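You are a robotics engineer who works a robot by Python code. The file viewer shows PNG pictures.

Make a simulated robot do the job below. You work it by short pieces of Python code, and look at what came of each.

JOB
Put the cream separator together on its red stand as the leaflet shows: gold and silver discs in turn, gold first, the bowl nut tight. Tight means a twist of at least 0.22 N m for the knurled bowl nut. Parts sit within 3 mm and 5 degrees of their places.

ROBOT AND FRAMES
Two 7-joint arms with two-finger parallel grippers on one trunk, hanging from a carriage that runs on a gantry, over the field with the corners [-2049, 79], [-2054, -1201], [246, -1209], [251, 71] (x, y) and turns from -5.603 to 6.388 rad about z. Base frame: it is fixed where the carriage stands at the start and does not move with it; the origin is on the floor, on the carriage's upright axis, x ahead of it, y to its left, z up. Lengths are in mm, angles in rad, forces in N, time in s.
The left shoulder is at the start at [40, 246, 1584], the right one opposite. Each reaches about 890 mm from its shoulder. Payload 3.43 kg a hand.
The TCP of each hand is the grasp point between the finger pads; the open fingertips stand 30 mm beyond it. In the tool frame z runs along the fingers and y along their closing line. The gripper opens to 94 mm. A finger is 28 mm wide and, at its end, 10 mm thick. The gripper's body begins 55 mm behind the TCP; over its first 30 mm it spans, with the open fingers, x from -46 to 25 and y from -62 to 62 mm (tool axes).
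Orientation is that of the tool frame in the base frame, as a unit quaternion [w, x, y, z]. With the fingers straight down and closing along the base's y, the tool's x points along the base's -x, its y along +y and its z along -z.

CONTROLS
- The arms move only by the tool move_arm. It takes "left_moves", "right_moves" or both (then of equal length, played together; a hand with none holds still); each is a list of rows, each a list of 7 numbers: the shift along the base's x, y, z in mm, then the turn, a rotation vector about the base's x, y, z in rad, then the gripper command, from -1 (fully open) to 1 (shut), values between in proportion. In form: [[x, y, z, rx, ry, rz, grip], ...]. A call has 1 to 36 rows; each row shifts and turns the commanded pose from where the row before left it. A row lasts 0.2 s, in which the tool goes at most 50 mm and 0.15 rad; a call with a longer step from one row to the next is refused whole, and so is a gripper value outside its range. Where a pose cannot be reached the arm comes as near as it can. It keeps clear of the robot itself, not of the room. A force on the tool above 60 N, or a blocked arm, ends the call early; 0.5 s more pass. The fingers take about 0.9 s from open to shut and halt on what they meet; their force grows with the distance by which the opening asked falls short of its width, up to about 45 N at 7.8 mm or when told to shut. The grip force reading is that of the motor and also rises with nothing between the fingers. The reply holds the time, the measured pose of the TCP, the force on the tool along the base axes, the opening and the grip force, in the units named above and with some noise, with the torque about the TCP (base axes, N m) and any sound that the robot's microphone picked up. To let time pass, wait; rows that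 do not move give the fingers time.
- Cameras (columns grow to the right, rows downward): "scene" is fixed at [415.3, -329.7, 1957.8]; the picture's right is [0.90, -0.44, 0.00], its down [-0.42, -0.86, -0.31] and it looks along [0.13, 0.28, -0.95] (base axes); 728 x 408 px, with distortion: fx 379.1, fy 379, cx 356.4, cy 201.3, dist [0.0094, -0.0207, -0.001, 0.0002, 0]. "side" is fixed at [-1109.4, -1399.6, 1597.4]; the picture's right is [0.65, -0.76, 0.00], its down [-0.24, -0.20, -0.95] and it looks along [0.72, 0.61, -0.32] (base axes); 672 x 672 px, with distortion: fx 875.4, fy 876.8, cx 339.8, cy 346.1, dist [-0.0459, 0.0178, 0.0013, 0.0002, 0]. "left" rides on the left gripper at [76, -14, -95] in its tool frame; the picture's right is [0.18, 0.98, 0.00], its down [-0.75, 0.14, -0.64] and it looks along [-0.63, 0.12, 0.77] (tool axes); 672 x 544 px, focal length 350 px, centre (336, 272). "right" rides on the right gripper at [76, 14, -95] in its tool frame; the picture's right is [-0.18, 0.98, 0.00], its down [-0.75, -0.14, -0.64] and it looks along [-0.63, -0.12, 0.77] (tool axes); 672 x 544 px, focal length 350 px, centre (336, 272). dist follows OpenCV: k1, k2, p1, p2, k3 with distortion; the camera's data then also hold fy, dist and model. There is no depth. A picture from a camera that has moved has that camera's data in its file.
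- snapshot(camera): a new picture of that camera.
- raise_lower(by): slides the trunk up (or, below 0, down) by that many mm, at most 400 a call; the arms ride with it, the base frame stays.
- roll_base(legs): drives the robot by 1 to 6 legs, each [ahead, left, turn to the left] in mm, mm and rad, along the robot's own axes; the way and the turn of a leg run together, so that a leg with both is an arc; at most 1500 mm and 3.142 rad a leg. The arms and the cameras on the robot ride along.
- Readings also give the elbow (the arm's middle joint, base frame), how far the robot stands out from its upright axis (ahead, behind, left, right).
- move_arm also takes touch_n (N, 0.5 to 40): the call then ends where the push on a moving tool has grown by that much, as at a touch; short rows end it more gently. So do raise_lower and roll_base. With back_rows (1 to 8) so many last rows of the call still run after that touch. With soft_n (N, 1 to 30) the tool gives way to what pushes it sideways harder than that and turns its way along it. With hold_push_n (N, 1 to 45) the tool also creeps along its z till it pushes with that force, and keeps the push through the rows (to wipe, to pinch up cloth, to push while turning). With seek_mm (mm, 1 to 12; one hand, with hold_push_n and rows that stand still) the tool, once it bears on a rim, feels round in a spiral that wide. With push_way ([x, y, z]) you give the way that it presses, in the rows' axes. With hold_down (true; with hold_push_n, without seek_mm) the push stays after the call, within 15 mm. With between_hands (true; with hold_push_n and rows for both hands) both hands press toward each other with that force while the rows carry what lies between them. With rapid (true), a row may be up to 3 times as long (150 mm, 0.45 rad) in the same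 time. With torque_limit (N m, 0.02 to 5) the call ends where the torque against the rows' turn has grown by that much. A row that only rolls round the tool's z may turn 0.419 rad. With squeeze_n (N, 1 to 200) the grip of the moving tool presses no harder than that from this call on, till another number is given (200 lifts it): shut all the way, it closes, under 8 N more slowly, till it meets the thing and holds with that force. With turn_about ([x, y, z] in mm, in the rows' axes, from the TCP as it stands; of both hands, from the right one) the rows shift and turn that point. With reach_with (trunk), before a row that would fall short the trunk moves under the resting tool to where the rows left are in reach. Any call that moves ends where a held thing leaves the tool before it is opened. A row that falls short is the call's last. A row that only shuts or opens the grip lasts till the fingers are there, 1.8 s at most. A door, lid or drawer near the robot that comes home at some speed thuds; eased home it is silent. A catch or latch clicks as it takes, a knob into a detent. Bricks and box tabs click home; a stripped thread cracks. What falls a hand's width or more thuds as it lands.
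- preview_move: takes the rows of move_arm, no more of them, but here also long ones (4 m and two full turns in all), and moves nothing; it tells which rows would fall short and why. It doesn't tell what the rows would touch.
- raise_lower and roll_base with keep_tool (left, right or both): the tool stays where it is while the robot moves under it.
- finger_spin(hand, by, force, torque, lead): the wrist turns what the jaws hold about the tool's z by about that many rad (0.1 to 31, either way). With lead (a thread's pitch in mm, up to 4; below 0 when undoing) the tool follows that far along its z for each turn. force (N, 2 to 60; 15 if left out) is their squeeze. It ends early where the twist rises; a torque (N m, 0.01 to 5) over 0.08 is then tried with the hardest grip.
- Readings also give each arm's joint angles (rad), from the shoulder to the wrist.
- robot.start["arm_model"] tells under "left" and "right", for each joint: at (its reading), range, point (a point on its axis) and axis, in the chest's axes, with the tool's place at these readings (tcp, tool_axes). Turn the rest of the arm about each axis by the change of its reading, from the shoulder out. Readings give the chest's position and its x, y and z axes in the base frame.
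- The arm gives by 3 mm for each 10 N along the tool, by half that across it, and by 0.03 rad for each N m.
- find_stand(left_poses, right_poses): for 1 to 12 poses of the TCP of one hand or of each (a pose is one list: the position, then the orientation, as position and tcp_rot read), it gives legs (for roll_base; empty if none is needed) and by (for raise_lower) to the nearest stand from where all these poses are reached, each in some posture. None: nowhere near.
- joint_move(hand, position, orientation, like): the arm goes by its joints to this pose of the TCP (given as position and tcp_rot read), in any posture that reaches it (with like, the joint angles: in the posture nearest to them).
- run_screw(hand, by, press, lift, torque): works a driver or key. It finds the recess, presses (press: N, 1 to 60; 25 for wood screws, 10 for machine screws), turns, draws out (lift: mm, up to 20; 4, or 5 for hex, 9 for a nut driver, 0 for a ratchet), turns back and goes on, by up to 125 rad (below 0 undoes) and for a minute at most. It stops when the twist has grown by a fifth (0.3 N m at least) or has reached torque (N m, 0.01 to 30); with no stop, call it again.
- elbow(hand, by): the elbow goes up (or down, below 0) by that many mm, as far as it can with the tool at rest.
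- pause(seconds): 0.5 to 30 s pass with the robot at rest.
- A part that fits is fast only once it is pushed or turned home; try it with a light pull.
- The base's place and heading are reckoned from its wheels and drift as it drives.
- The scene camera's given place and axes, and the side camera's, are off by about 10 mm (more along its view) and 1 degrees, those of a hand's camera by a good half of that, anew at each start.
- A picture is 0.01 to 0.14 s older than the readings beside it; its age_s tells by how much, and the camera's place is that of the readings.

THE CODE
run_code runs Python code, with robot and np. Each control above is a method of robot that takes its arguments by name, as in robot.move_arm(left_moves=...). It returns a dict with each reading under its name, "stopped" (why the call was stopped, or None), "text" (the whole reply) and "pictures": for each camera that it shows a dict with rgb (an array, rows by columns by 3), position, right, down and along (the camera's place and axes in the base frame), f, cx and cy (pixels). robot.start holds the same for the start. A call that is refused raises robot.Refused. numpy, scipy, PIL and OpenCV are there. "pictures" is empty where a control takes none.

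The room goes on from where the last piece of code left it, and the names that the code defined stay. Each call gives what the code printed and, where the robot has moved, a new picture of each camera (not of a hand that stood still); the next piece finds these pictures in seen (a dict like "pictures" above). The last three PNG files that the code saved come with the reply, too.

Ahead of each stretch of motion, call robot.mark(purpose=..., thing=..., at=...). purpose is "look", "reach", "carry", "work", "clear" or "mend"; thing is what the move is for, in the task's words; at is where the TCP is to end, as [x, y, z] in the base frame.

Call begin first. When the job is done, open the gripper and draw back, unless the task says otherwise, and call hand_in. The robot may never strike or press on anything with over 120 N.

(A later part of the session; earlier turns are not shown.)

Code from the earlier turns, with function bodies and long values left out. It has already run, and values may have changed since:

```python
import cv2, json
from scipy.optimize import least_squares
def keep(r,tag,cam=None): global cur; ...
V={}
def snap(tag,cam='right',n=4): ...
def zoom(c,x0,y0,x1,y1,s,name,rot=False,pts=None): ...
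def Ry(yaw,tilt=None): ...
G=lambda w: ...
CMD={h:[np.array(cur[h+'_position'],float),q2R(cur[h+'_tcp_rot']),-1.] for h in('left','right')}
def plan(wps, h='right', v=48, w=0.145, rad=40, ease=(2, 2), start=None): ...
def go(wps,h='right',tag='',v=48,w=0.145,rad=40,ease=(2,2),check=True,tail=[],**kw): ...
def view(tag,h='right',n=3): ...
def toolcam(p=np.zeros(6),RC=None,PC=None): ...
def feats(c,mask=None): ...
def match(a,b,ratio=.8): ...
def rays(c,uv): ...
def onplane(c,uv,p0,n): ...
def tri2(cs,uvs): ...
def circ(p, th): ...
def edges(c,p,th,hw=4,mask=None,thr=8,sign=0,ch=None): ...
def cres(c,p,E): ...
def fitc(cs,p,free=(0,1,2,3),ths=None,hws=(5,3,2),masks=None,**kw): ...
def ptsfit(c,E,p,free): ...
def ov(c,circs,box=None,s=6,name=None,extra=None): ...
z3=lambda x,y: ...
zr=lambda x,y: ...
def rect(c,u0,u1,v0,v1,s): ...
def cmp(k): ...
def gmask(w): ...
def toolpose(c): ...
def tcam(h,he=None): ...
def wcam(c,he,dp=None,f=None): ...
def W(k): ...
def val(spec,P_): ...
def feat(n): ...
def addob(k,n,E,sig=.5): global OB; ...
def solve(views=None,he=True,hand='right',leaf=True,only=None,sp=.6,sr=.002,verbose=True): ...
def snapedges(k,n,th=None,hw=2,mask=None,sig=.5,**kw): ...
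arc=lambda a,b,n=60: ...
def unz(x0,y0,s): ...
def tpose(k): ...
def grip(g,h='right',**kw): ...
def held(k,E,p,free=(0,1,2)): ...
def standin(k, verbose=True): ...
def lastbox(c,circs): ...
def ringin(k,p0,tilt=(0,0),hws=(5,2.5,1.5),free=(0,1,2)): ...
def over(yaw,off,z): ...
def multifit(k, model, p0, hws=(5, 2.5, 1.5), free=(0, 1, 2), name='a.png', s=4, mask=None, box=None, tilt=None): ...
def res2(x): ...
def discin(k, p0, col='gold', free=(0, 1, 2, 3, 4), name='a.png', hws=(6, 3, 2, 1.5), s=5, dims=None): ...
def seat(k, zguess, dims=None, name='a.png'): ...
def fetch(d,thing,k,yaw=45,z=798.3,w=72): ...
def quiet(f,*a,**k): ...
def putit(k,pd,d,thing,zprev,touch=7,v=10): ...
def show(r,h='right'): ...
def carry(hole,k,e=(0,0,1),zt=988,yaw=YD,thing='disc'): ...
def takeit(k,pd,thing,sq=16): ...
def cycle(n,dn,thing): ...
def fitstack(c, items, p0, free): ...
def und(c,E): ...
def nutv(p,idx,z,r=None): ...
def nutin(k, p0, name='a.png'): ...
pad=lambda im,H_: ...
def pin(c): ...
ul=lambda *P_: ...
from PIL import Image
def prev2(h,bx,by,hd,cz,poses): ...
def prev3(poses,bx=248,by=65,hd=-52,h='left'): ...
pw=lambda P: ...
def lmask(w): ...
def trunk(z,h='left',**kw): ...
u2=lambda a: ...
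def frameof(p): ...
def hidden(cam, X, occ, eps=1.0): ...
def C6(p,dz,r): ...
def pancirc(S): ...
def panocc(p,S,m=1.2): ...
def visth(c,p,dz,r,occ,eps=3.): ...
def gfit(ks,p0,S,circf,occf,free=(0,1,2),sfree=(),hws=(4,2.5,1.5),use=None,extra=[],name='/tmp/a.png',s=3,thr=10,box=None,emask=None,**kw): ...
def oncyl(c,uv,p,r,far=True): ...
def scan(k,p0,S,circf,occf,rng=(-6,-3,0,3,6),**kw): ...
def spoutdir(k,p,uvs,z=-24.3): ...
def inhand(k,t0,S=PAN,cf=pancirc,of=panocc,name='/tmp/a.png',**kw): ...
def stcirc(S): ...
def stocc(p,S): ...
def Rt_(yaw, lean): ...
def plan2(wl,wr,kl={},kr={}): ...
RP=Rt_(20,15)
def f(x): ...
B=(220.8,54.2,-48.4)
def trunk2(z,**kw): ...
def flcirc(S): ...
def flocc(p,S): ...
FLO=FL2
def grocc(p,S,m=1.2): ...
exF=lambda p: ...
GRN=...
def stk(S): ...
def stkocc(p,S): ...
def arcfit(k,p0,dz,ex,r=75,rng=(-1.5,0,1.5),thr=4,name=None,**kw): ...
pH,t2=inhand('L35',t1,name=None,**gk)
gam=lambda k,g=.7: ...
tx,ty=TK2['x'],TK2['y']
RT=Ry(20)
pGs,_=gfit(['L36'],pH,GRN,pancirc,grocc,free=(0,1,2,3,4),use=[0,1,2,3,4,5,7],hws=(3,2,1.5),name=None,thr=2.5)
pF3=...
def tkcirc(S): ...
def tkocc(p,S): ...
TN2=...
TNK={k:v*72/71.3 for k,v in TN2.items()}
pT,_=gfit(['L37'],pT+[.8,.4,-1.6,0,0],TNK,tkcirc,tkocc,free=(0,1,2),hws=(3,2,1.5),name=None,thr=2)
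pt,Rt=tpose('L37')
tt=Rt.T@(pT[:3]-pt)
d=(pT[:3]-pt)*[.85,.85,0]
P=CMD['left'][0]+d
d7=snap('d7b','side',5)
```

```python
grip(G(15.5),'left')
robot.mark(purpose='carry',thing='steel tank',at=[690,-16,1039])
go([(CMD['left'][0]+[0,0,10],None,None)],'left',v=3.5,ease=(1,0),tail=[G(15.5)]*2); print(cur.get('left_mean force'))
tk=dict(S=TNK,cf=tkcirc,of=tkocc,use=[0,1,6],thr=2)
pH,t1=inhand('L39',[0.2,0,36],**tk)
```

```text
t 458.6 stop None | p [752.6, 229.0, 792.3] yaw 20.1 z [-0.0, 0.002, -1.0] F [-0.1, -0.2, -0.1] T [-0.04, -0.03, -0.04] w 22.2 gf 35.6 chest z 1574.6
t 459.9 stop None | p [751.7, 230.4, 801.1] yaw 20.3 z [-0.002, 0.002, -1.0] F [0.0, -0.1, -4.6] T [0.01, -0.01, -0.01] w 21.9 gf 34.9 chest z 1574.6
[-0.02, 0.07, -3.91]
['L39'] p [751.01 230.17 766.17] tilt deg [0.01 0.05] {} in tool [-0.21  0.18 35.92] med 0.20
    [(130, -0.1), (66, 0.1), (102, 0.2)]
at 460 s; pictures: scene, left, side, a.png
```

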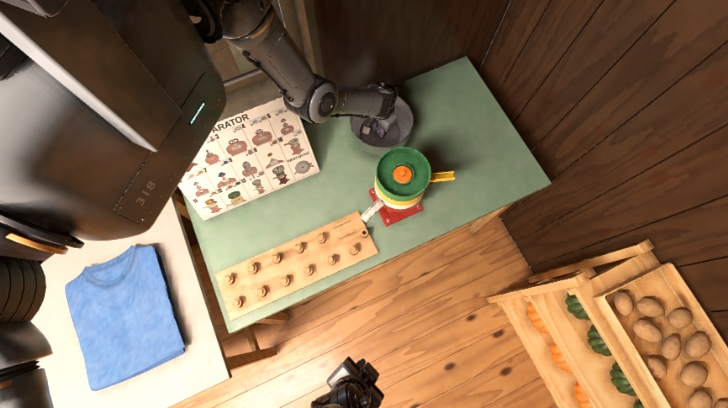

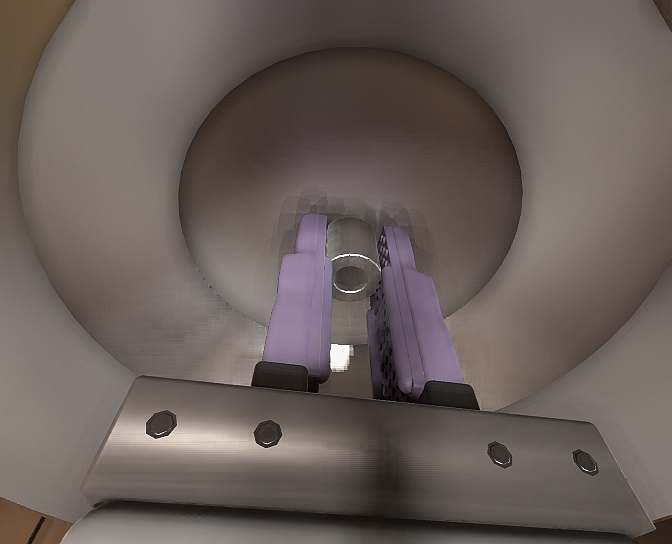

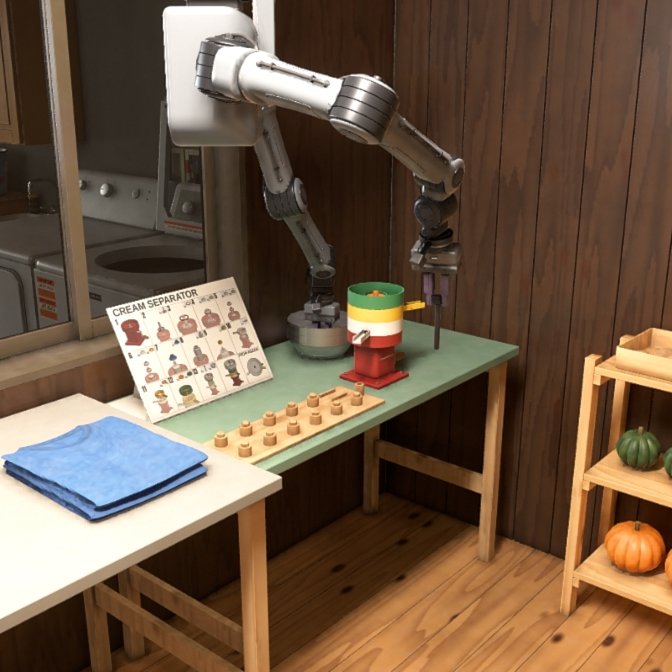

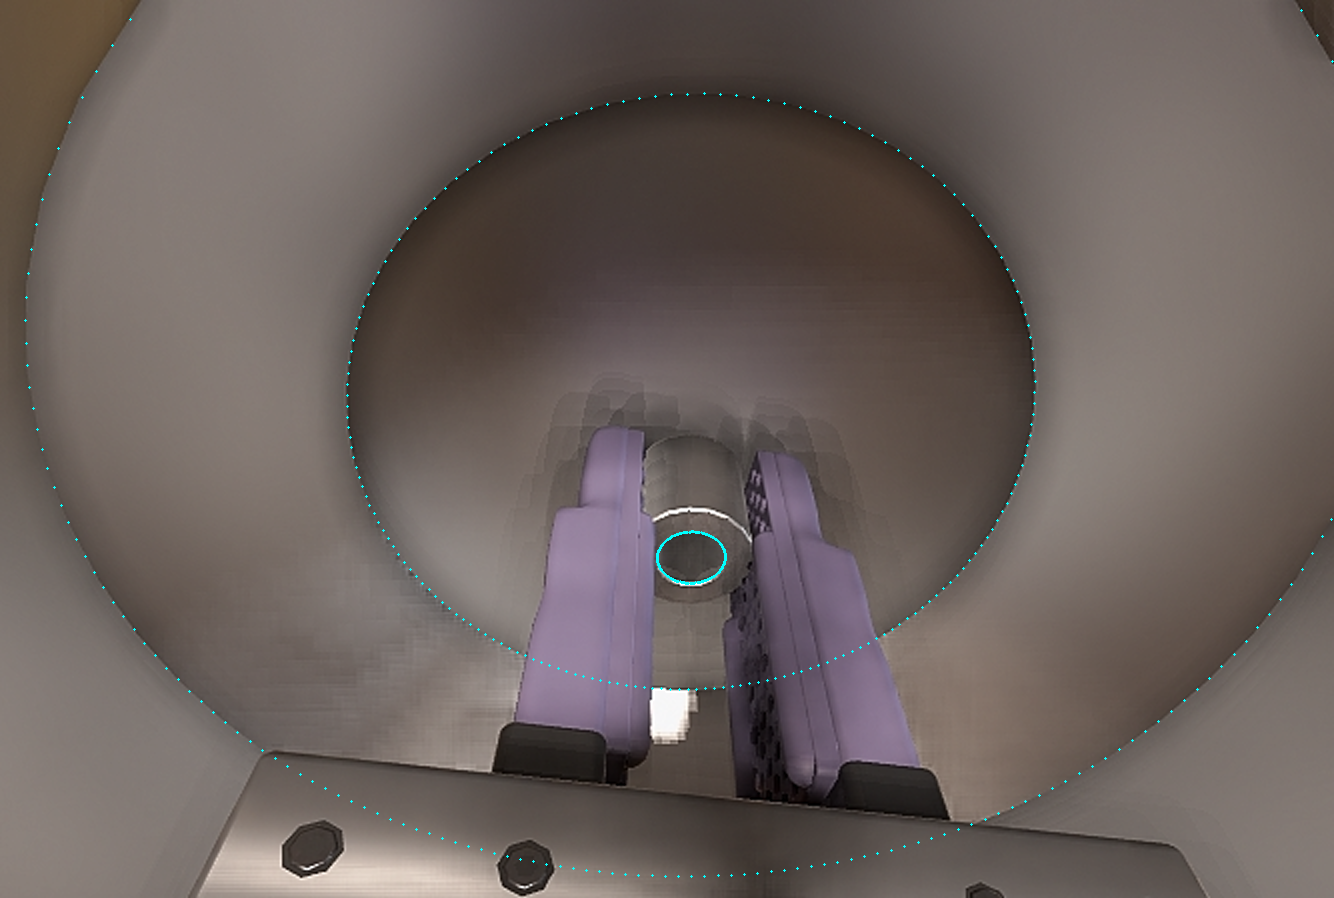

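```python
P=CMD['left'][0].copy(); tg=np.array([690.3,-16.4,0])-RT@[t1[0],t1[1],0]*[1,1,0]
a,ea=plan([((P[0],P[1],1064),None,None),(tg+[0,0,1064],None,None),(tg+[0,0,1052],None,None)],'left',v=19,rad=[55,10],ease=(6,3))
b,eb=plan([((379,-419,1245),None,None)],'right',v=10,ease=(3,3)); print(len(a),len(b))
b=[[0,0,0,0,0,0,eb[2]]]*(len(a)-len(b))+b
pp=P+np.cumsum(np.array(a)[:,:3],0); dist=np.linalg.norm(pp[:,:2]-[690.3,-16.4],axis=1); print(np.c_[dist,pp[:,2]-44.3][dist<200].round())
t=robot.preview_move(left_moves=a,right_moves=b)['text']; print(t); assert 'every row' in t and len(a)<=36
r=keep(robot.move_arm(left_moves=a,right_moves=b),'pl'); CMD['left']=ea; CMD['right']=eb; show(r,'left'); show(r,'right'); print(r['left_elbow'],r['right_elbow'])
pH,t2=inhand('L40',t1,name=None,**tk); cmp('L40'); view('P9','right',4); zoom(V['P9'],430,130,660,330,6,'/tmp/a.png')
```

```text
32 15
[[ 183. 1020.]
 [ 165. 1020.]
 [ 147. 1020.]
 [ 128. 1020.]
 [ 110. 1020.]
 [  92. 1020.]
 [  73. 1020.]
 [  55. 1020.]
 [  36. 1020.]
 [  18. 1020.]
 [   4. 1019.]
 [   0. 1012.]
 [   0. 1008.]]
every row is in reach
t 466.8 stop None | p [689.6, -15.0, 1052.9] yaw 20.3 z [-0.0, 0.002, -1.0] F [0.4, 0.7, -3.9] T [0.0, -0.01, 0.01] w 21.9 gf 34.4 chest z 1575.4
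t 466.8 stop None | p [377.6, -417.9, 1245.3] yaw 20.1 z [0.242, 0.089, -0.966] F [-0.3, -1.0, -0.5] T [-0.01, 0.03, 0.0] w 22.2 gf 35.5 chest z 1575.4
[469.8, 225.1, 1240.3] [39.6, -474.0, 1572.4]
['L40'] p [ 689.7   -14.76 1017.55] tilt deg [0.08 0.02] {} in tool [-0.28  0.16 35.9 ] med 0.21
    [(130, -0.1), (65, 0.1), (92, 0.2)]
L40 cam-pose [ 689.495  -15.094 1053.454] cmd-cam [ 0.665 -1.546 -1.454] read-cam [ 0.105  0.094 -0.554] rot cmd-cam [-2.519 -0.267 -5.255] rot read-cam [-0.549  0.08  -0.341]
at 467 s; pictures: scene, right, left, side, a.png
```

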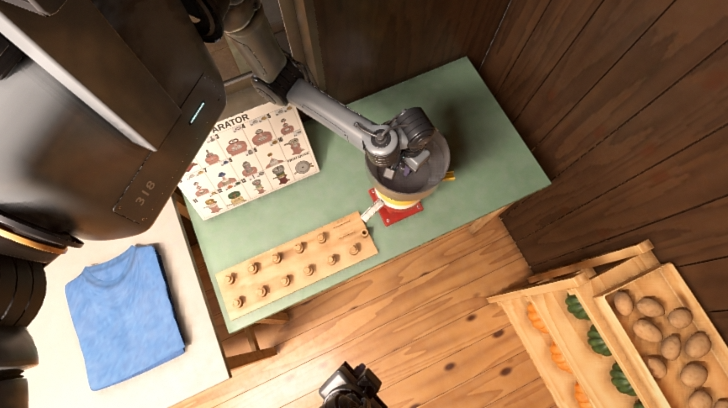

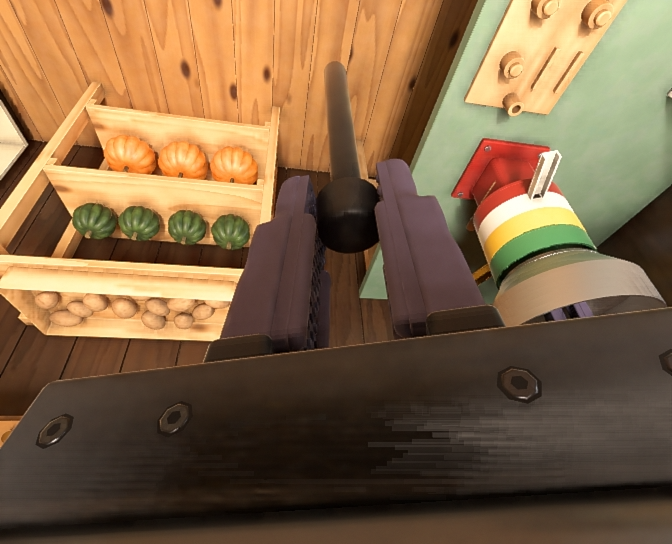

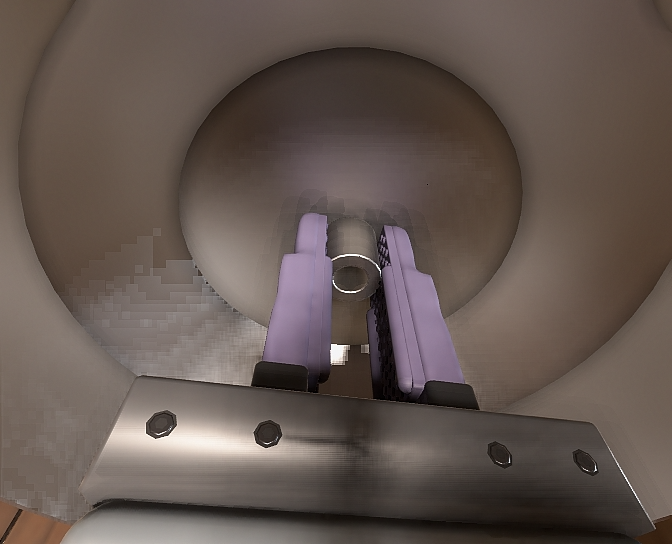

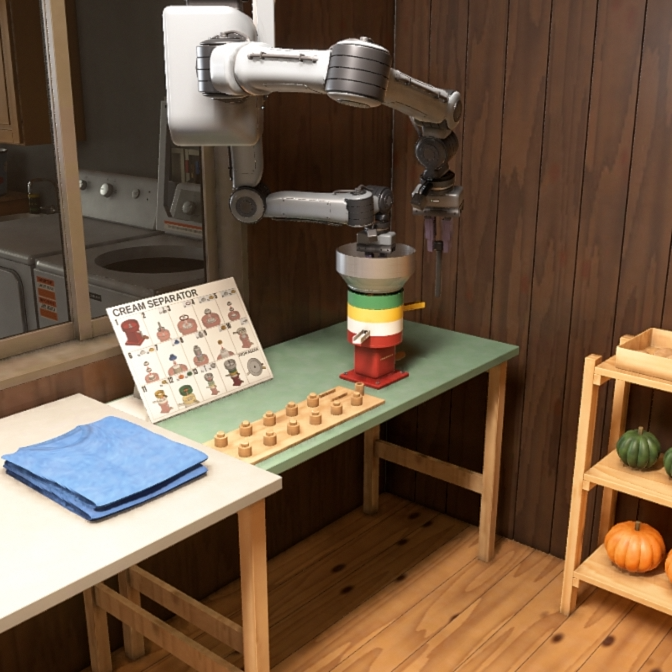

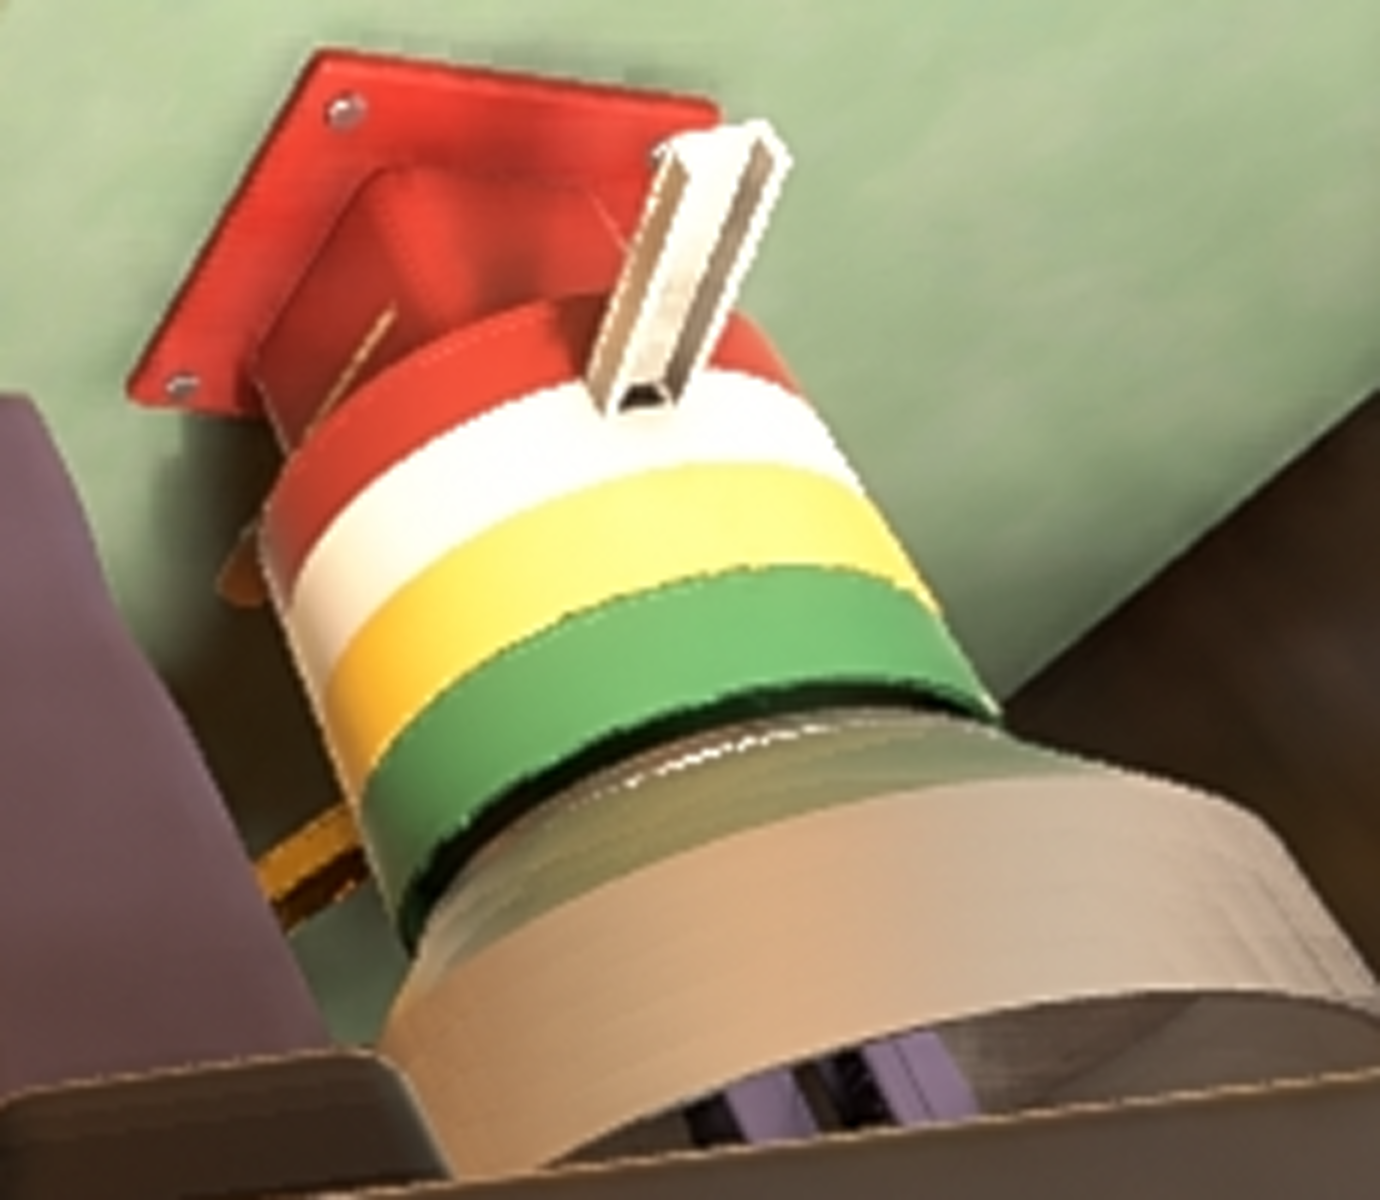

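```python
def nearfit(c,items,p0,free=(0,1,2),hws=(2.5,1.5),half=80,mask=None,thr=6,sfree=False):
    # items: (dz,r); near-side arcs of upright circles on one axis
    az=np.degrees(np.arctan2(c['position'][1]-p0[1],c['position'][0]-p0[0])); p=np.array(p0,float); free=list(free); th=arc(az-half,az+half,70)
    for hw in hws:
        Es=[edges(c,np.r_[p[:2],p[2]+dz,r],th,hw,mask,thr=thr) for dz,r in items]
        def f(x):
            q=p.copy(); q[free]=x; return np.concatenate([cres(c,np.r_[q[:2],q[2]+dz,r],E) for (dz,r),E in zip(items,Es)])
        s=least_squares(f,p[free],loss='cauchy',f_scale=.3); p[free]=s.x
    return p,[len(E) for E in Es],round(float(np.median(np.abs(s.fun))),2)
cR=W('P9'); mR=gmask(22.2); az=np.degrees(np.arctan2(-16-cR['position'][1],690-cR['position'][0])); fw=u2(az); lt=u2(az+90); print(az)
p0,n,m=nearfit(cR,[(0,75),(36,75),(72,75),(108,75)],[690.3,-16,892.6],hws=(5,3,1.5),mask=mR); print('stack',p0,n,m)
for dz in(0,36,72,108):
    p,n,m=nearfit(cR,[(dz,75)],p0,free=(0,1),mask=mR,hws=(1.5,1.2)); print(dz,'lat %.2f depth %.2f'%((p-p0)@lt,(p-p0)@fw),n,m)
zf=p0[2]+(pH[2]-892.6)
for it in[(39,105),(92.3,105)]:
    p,n,m=nearfit(cR,[it],[p0[0],p0[1],zf],free=(0,1),mask=mR,hws=(3,1.5)); print(it,'lat %.2f depth %.2f'%((p-p0)@lt,(p-p0)@fw),n,m)
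    p,n,m=nearfit(cR,[it],p,free=(0,1,2),mask=mR,hws=(1.5,)); print('    zfree lat %.2f depth %.2f dz %.1f'%((p-p0)@lt,(p-p0)@fw,p[2]-zf),n,m)
print('by readings: lat %.2f depth %.2f'%((pH[:3]-[690.4,-15.9,0])@lt,(pH[:3]-[690.4,-15.9,0])@fw))
ov(cR,[(p0[0],p0[1],p0[2]+dz,75) for dz in(0,36,72,108)]+[(p0[0],p0[1],zf+39,105),(p0[0],p0[1],zf+92.3,105),(p0[0],p0[1],zf-8.3,70)],box=[460,170,672,330],s=6,name='/tmp/a.png')
d8=snap('d8','side',8); zoom(d8,325,235,430,350,10,'/tmp/b.png')
```

```text
47.1132166199941
stack [688.719 -19.776 897.337] [58, 58, 46, 42] 0.16
0 lat -0.03 depth 0.23 [56] 0.11
36 lat 0.03 depth -0.25 [58] 0.09
72 lat 0.02 depth -0.38 [47] 0.15
108 lat -0.72 depth 0.89 [40] 0.28
(39, 105) lat 0.07 depth -4.79 [38] 0.07
    zfree lat 0.97 depth 0.83 dz -3.0 [38] 0.06
(92.3, 105) lat -0.61 depth -7.45 [37] 0.14
    zfree lat 0.95 depth 4.22 dz -4.8 [37] 0.11
by readings: lat 1.29 depth 0.36
at 467 s; pictures: a.png, b.png
```

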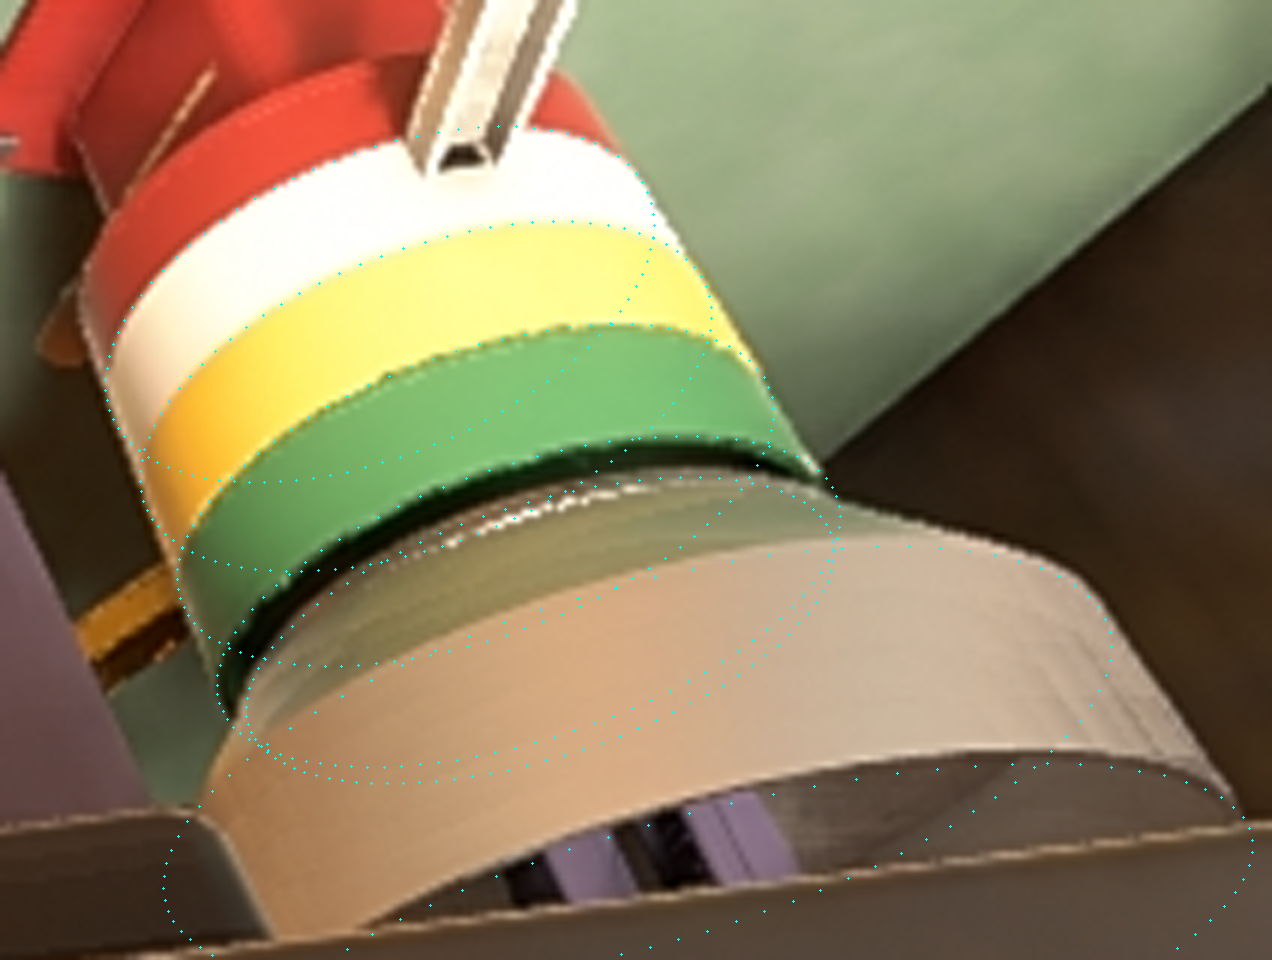

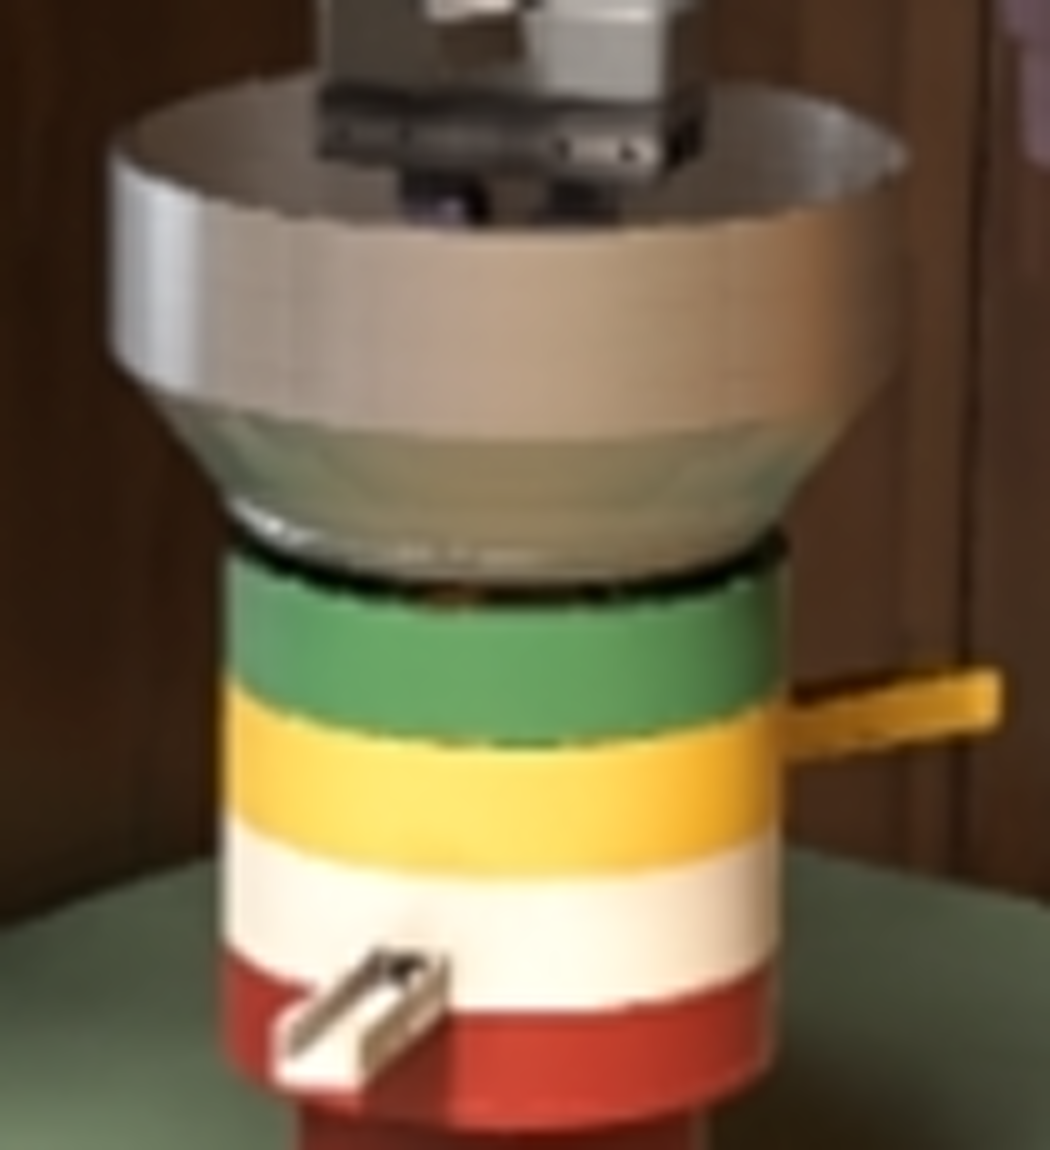

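```python
P=CMD['left'][0]+[0.45,-1.2,0]
go([(P+[0,0,-4],None,None),(P+[0,0,-18],None,None)],'left',v=2.5,ease=(0,1),rad=1,touch_n=6)
pH,t2=inhand('L41',t1,name=None,**tk); cmp('L41'); view('P10','right',4); zoom(V['P10'],460,170,672,330,6,'/tmp/a.png')
d8=snap('d9','side',8); zoom(d8,325,235,430,350,10,'/tmp/b.png')
```

```text
t 468.9 stop stopped in row 8 (left hand): the force on the tool changed by as much as was asked; the commanded pose now lies on the row's line, as far along as the tool got | p [690.0, -17.4, 1039.8] yaw 20.3 z [-0.002, -0.0, -1.0] F [1.1, -0.6, -3.5] T [-0.09, -0.05, 0.02] w 21.9 gf 34.9 chest z 1575.4
['L41'] p [ 689.99  -16.99 1004.63] tilt deg [-0.1  -0.03] {} in tool [-0.29  0.17 35.88] med 0.20
    [(130, -0.1), (65, 0.1), (89, 0.2)]
L41 cam-pose [ 689.778  -17.236 1040.517] cmd-cam [ 0.222 -0.164 -0.717] read-cam [ 0.222 -0.164 -0.717] rot cmd-cam [-0.16   2.003  0.345] rot read-cam [-0.16   2.003  0.345]
at 469 s; pictures: scene, left, side, a.png, b.png
```

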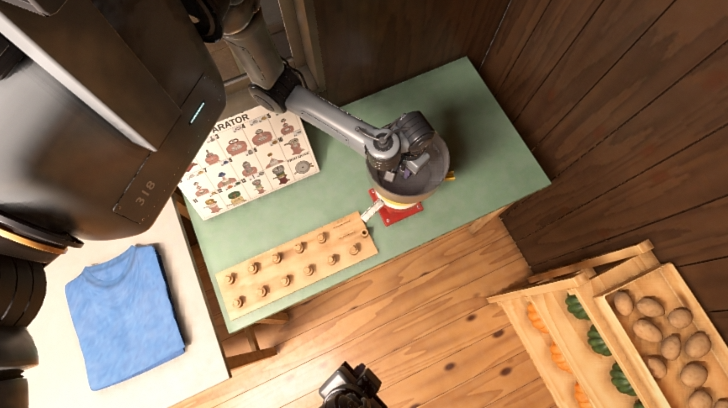

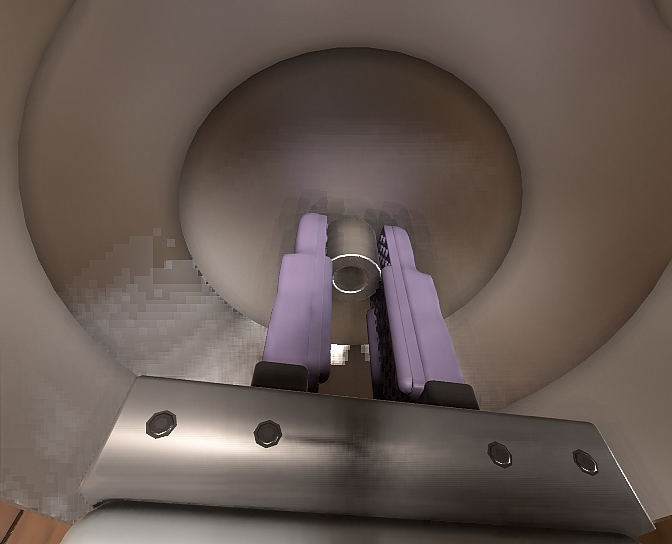

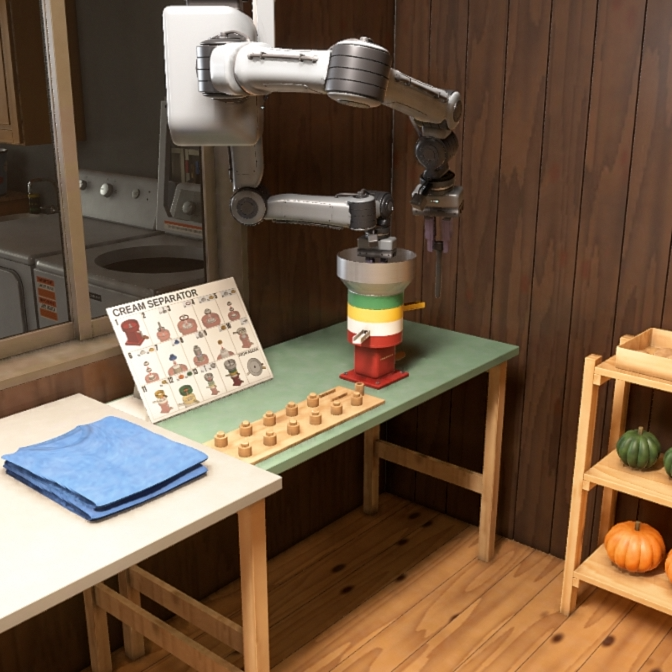

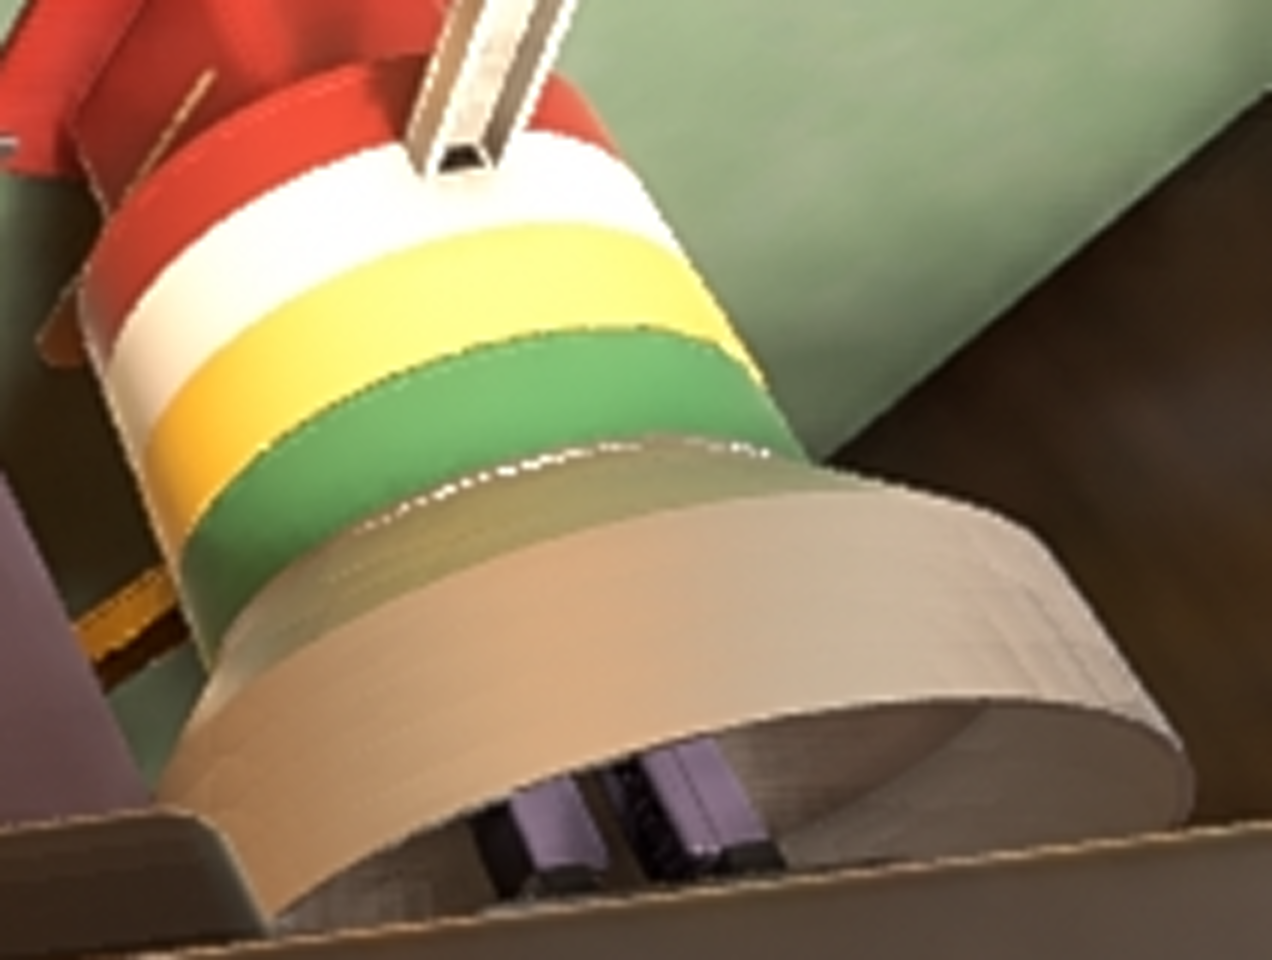

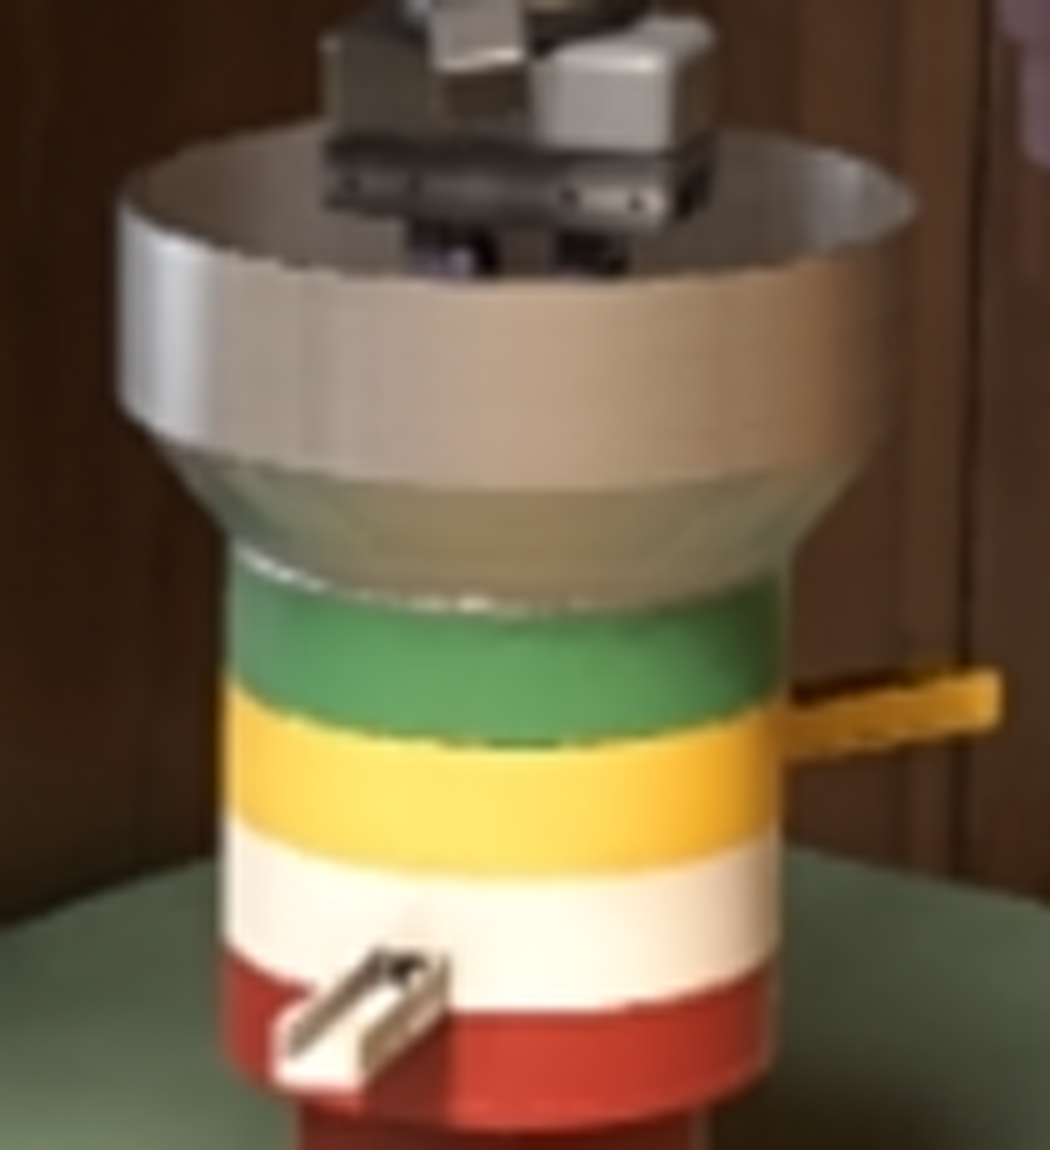

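```python
robot.mark(purpose='clear',thing='steel tank',at=[930,190,1130])
grip(G(44),'left'); P=CMD['left'][0].copy()
go([(P+[0,0,28],None,None),(P+[0,0,108],None,None)],'left',v=26,rad=2,ease=(3,0))
view('L42','left',2)
go([(P+[60,55,116],None,G(60)),((930,190,1130),None,-1)],'left',v=44,rad=40,ease=(0,3)); print(cur['left_elbow'])
view('L43','left',3); view('P11','right',3)
pTs,_=gfit(['L42'],pH,TNK,tkcirc,tkocc,free=(0,1,2,3,4),use=[0,1,2,3,6],hws=(4,2,1.5),s=2,thr=2,name='/tmp/a.png')
zoom(gam('P11'),300,45,400,265,6,'/tmp/b.png')
```

```text
t 469.6 stop None | p [690.0, -17.5, 1039.8] yaw 20.3 z [-0.002, -0.0, -1.0] F [0.5, -0.3, -0.6] T [0.02, -0.01, 0.02] w 43.9 gf 0.1 chest z 1575.4
t 471.3 stop None | p [690.7, -17.2, 1147.3] yaw 20.3 z [-0.002, -0.0, -1.0] F [0.2, 0.9, -0.6] T [-0.03, 0.0, -0.03] w 43.9 gf 0.1 chest z 1576.5
t 473.5 stop None | p [930.8, 189.1, 1127.7] yaw 20.3 z [-0.001, 0.004, -1.0] F [-0.3, -1.0, 0.2] T [0.0, 0.0, 0.01] w 92.3 gf 0.1 chest z 1576.0
[573.6, 202.2, 1270.1]
['L42'] p [ 691.27  -16.9  1004.49] tilt deg [ 0.06 -0.05] {} in tool [ -1.23   0.3  144.2 ] med 0.14
    [(166, 0.0), (107, -0.1), (105, -0.0), (104, -0.0), (180, 0.1)]
at 473 s; pictures: scene, left, side, a.png, b.png
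```

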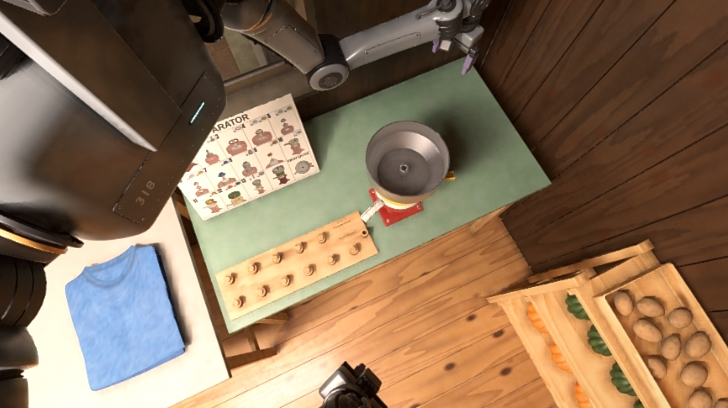

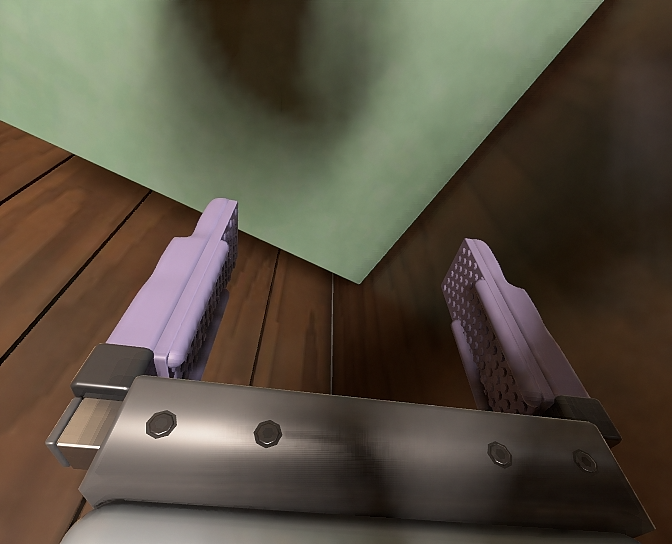

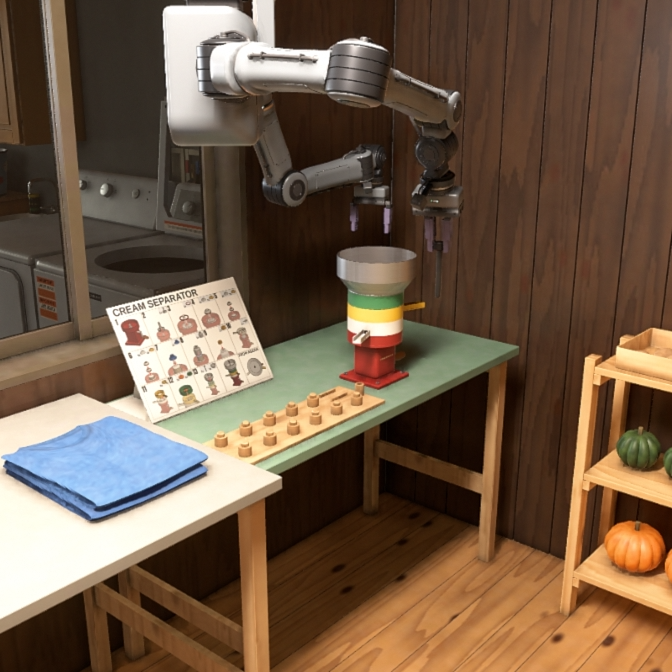

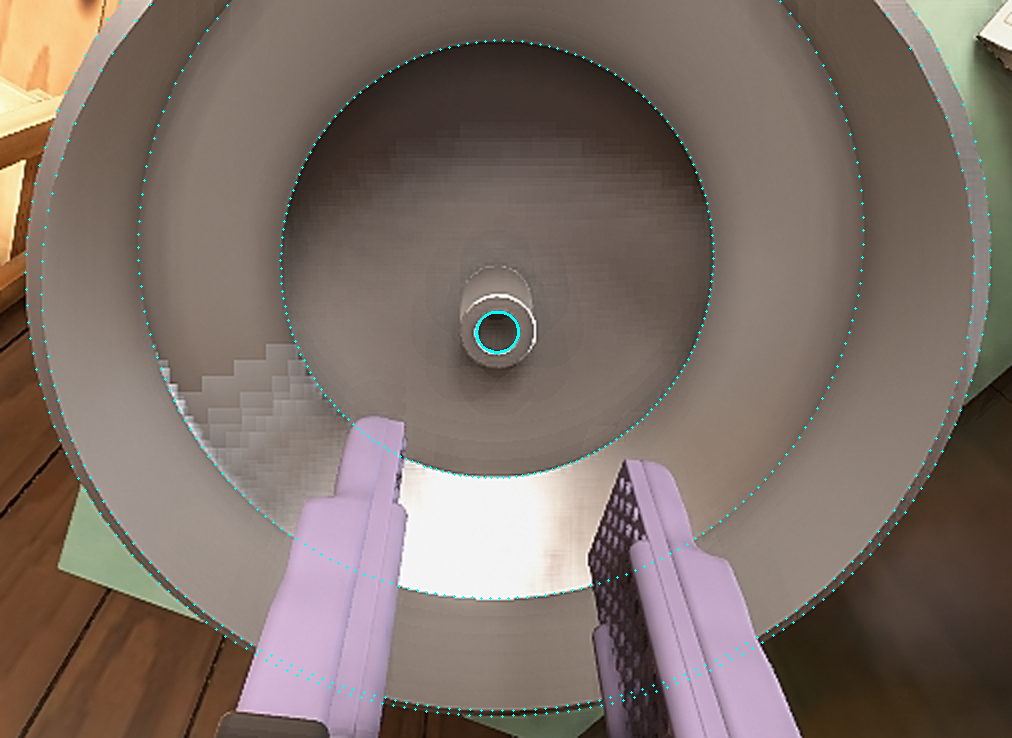

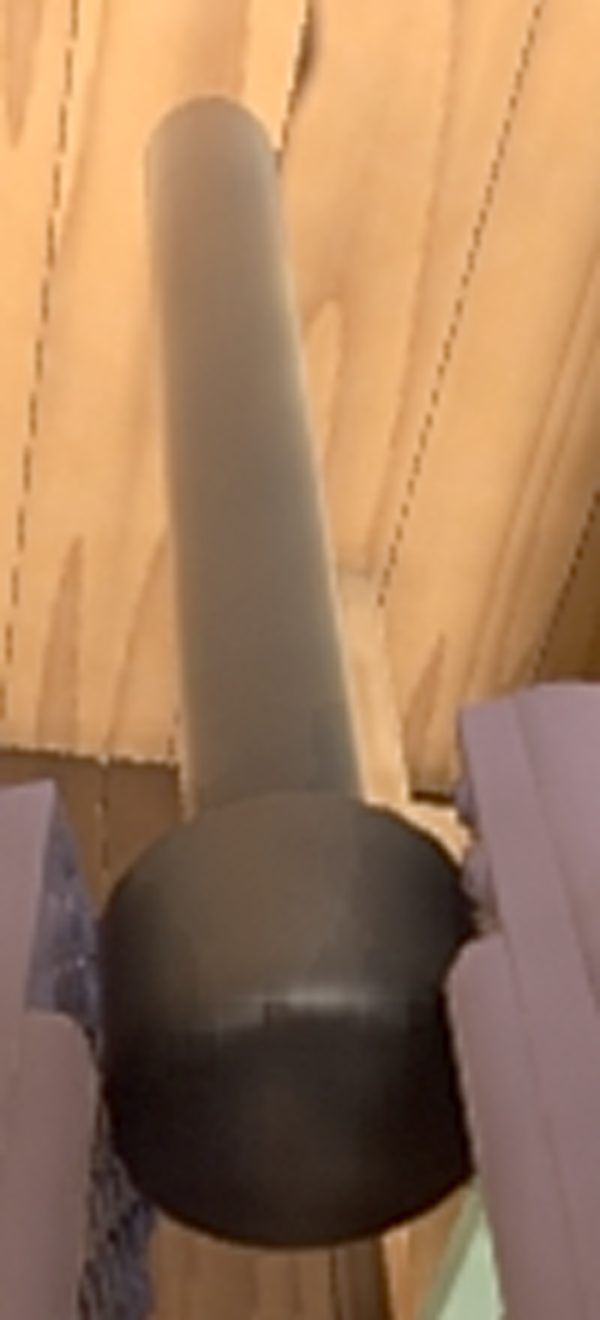

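```python
rows,end=plan([((600,-150,1250),RP),((684,-18,1240),RP),((684,-18,1133),RP)],'right',v=35,rad=40)
print(len(rows)); print(robot.preview_move(right_moves=rows)['text'])
for cam in ['scene','side','right','left']:
    c=snap('Q0'+cam,cam,2)
Image.fromarray(cv2.resize(V['Q0scene']['rgb'],None,fx=1.8,fy=1.8,interpolation=cv2.INTER_CUBIC)).save('a.png')
Image.fromarray(V['Q0side']['rgb']).save('b.png')
Image.fromarray(np.hstack([V['Q0left']['rgb'],V['Q0right']['rgb']])).save('c.png')
```

```text
20
right hand would fall short: row 16, 17 (row 16: joint 2 at its end (1 is at the shoulder); short by 26.0 mm and 0.0 rad; no clear posture reaches the last pose from here; it does with the tool turned by [0.227, -0.105, 0.052] rad about the base axes; with reach_with the robot looks for a place from which the rows are in reach)
at 473 s; pictures: scene, side, a.png, b.png, c.png
```

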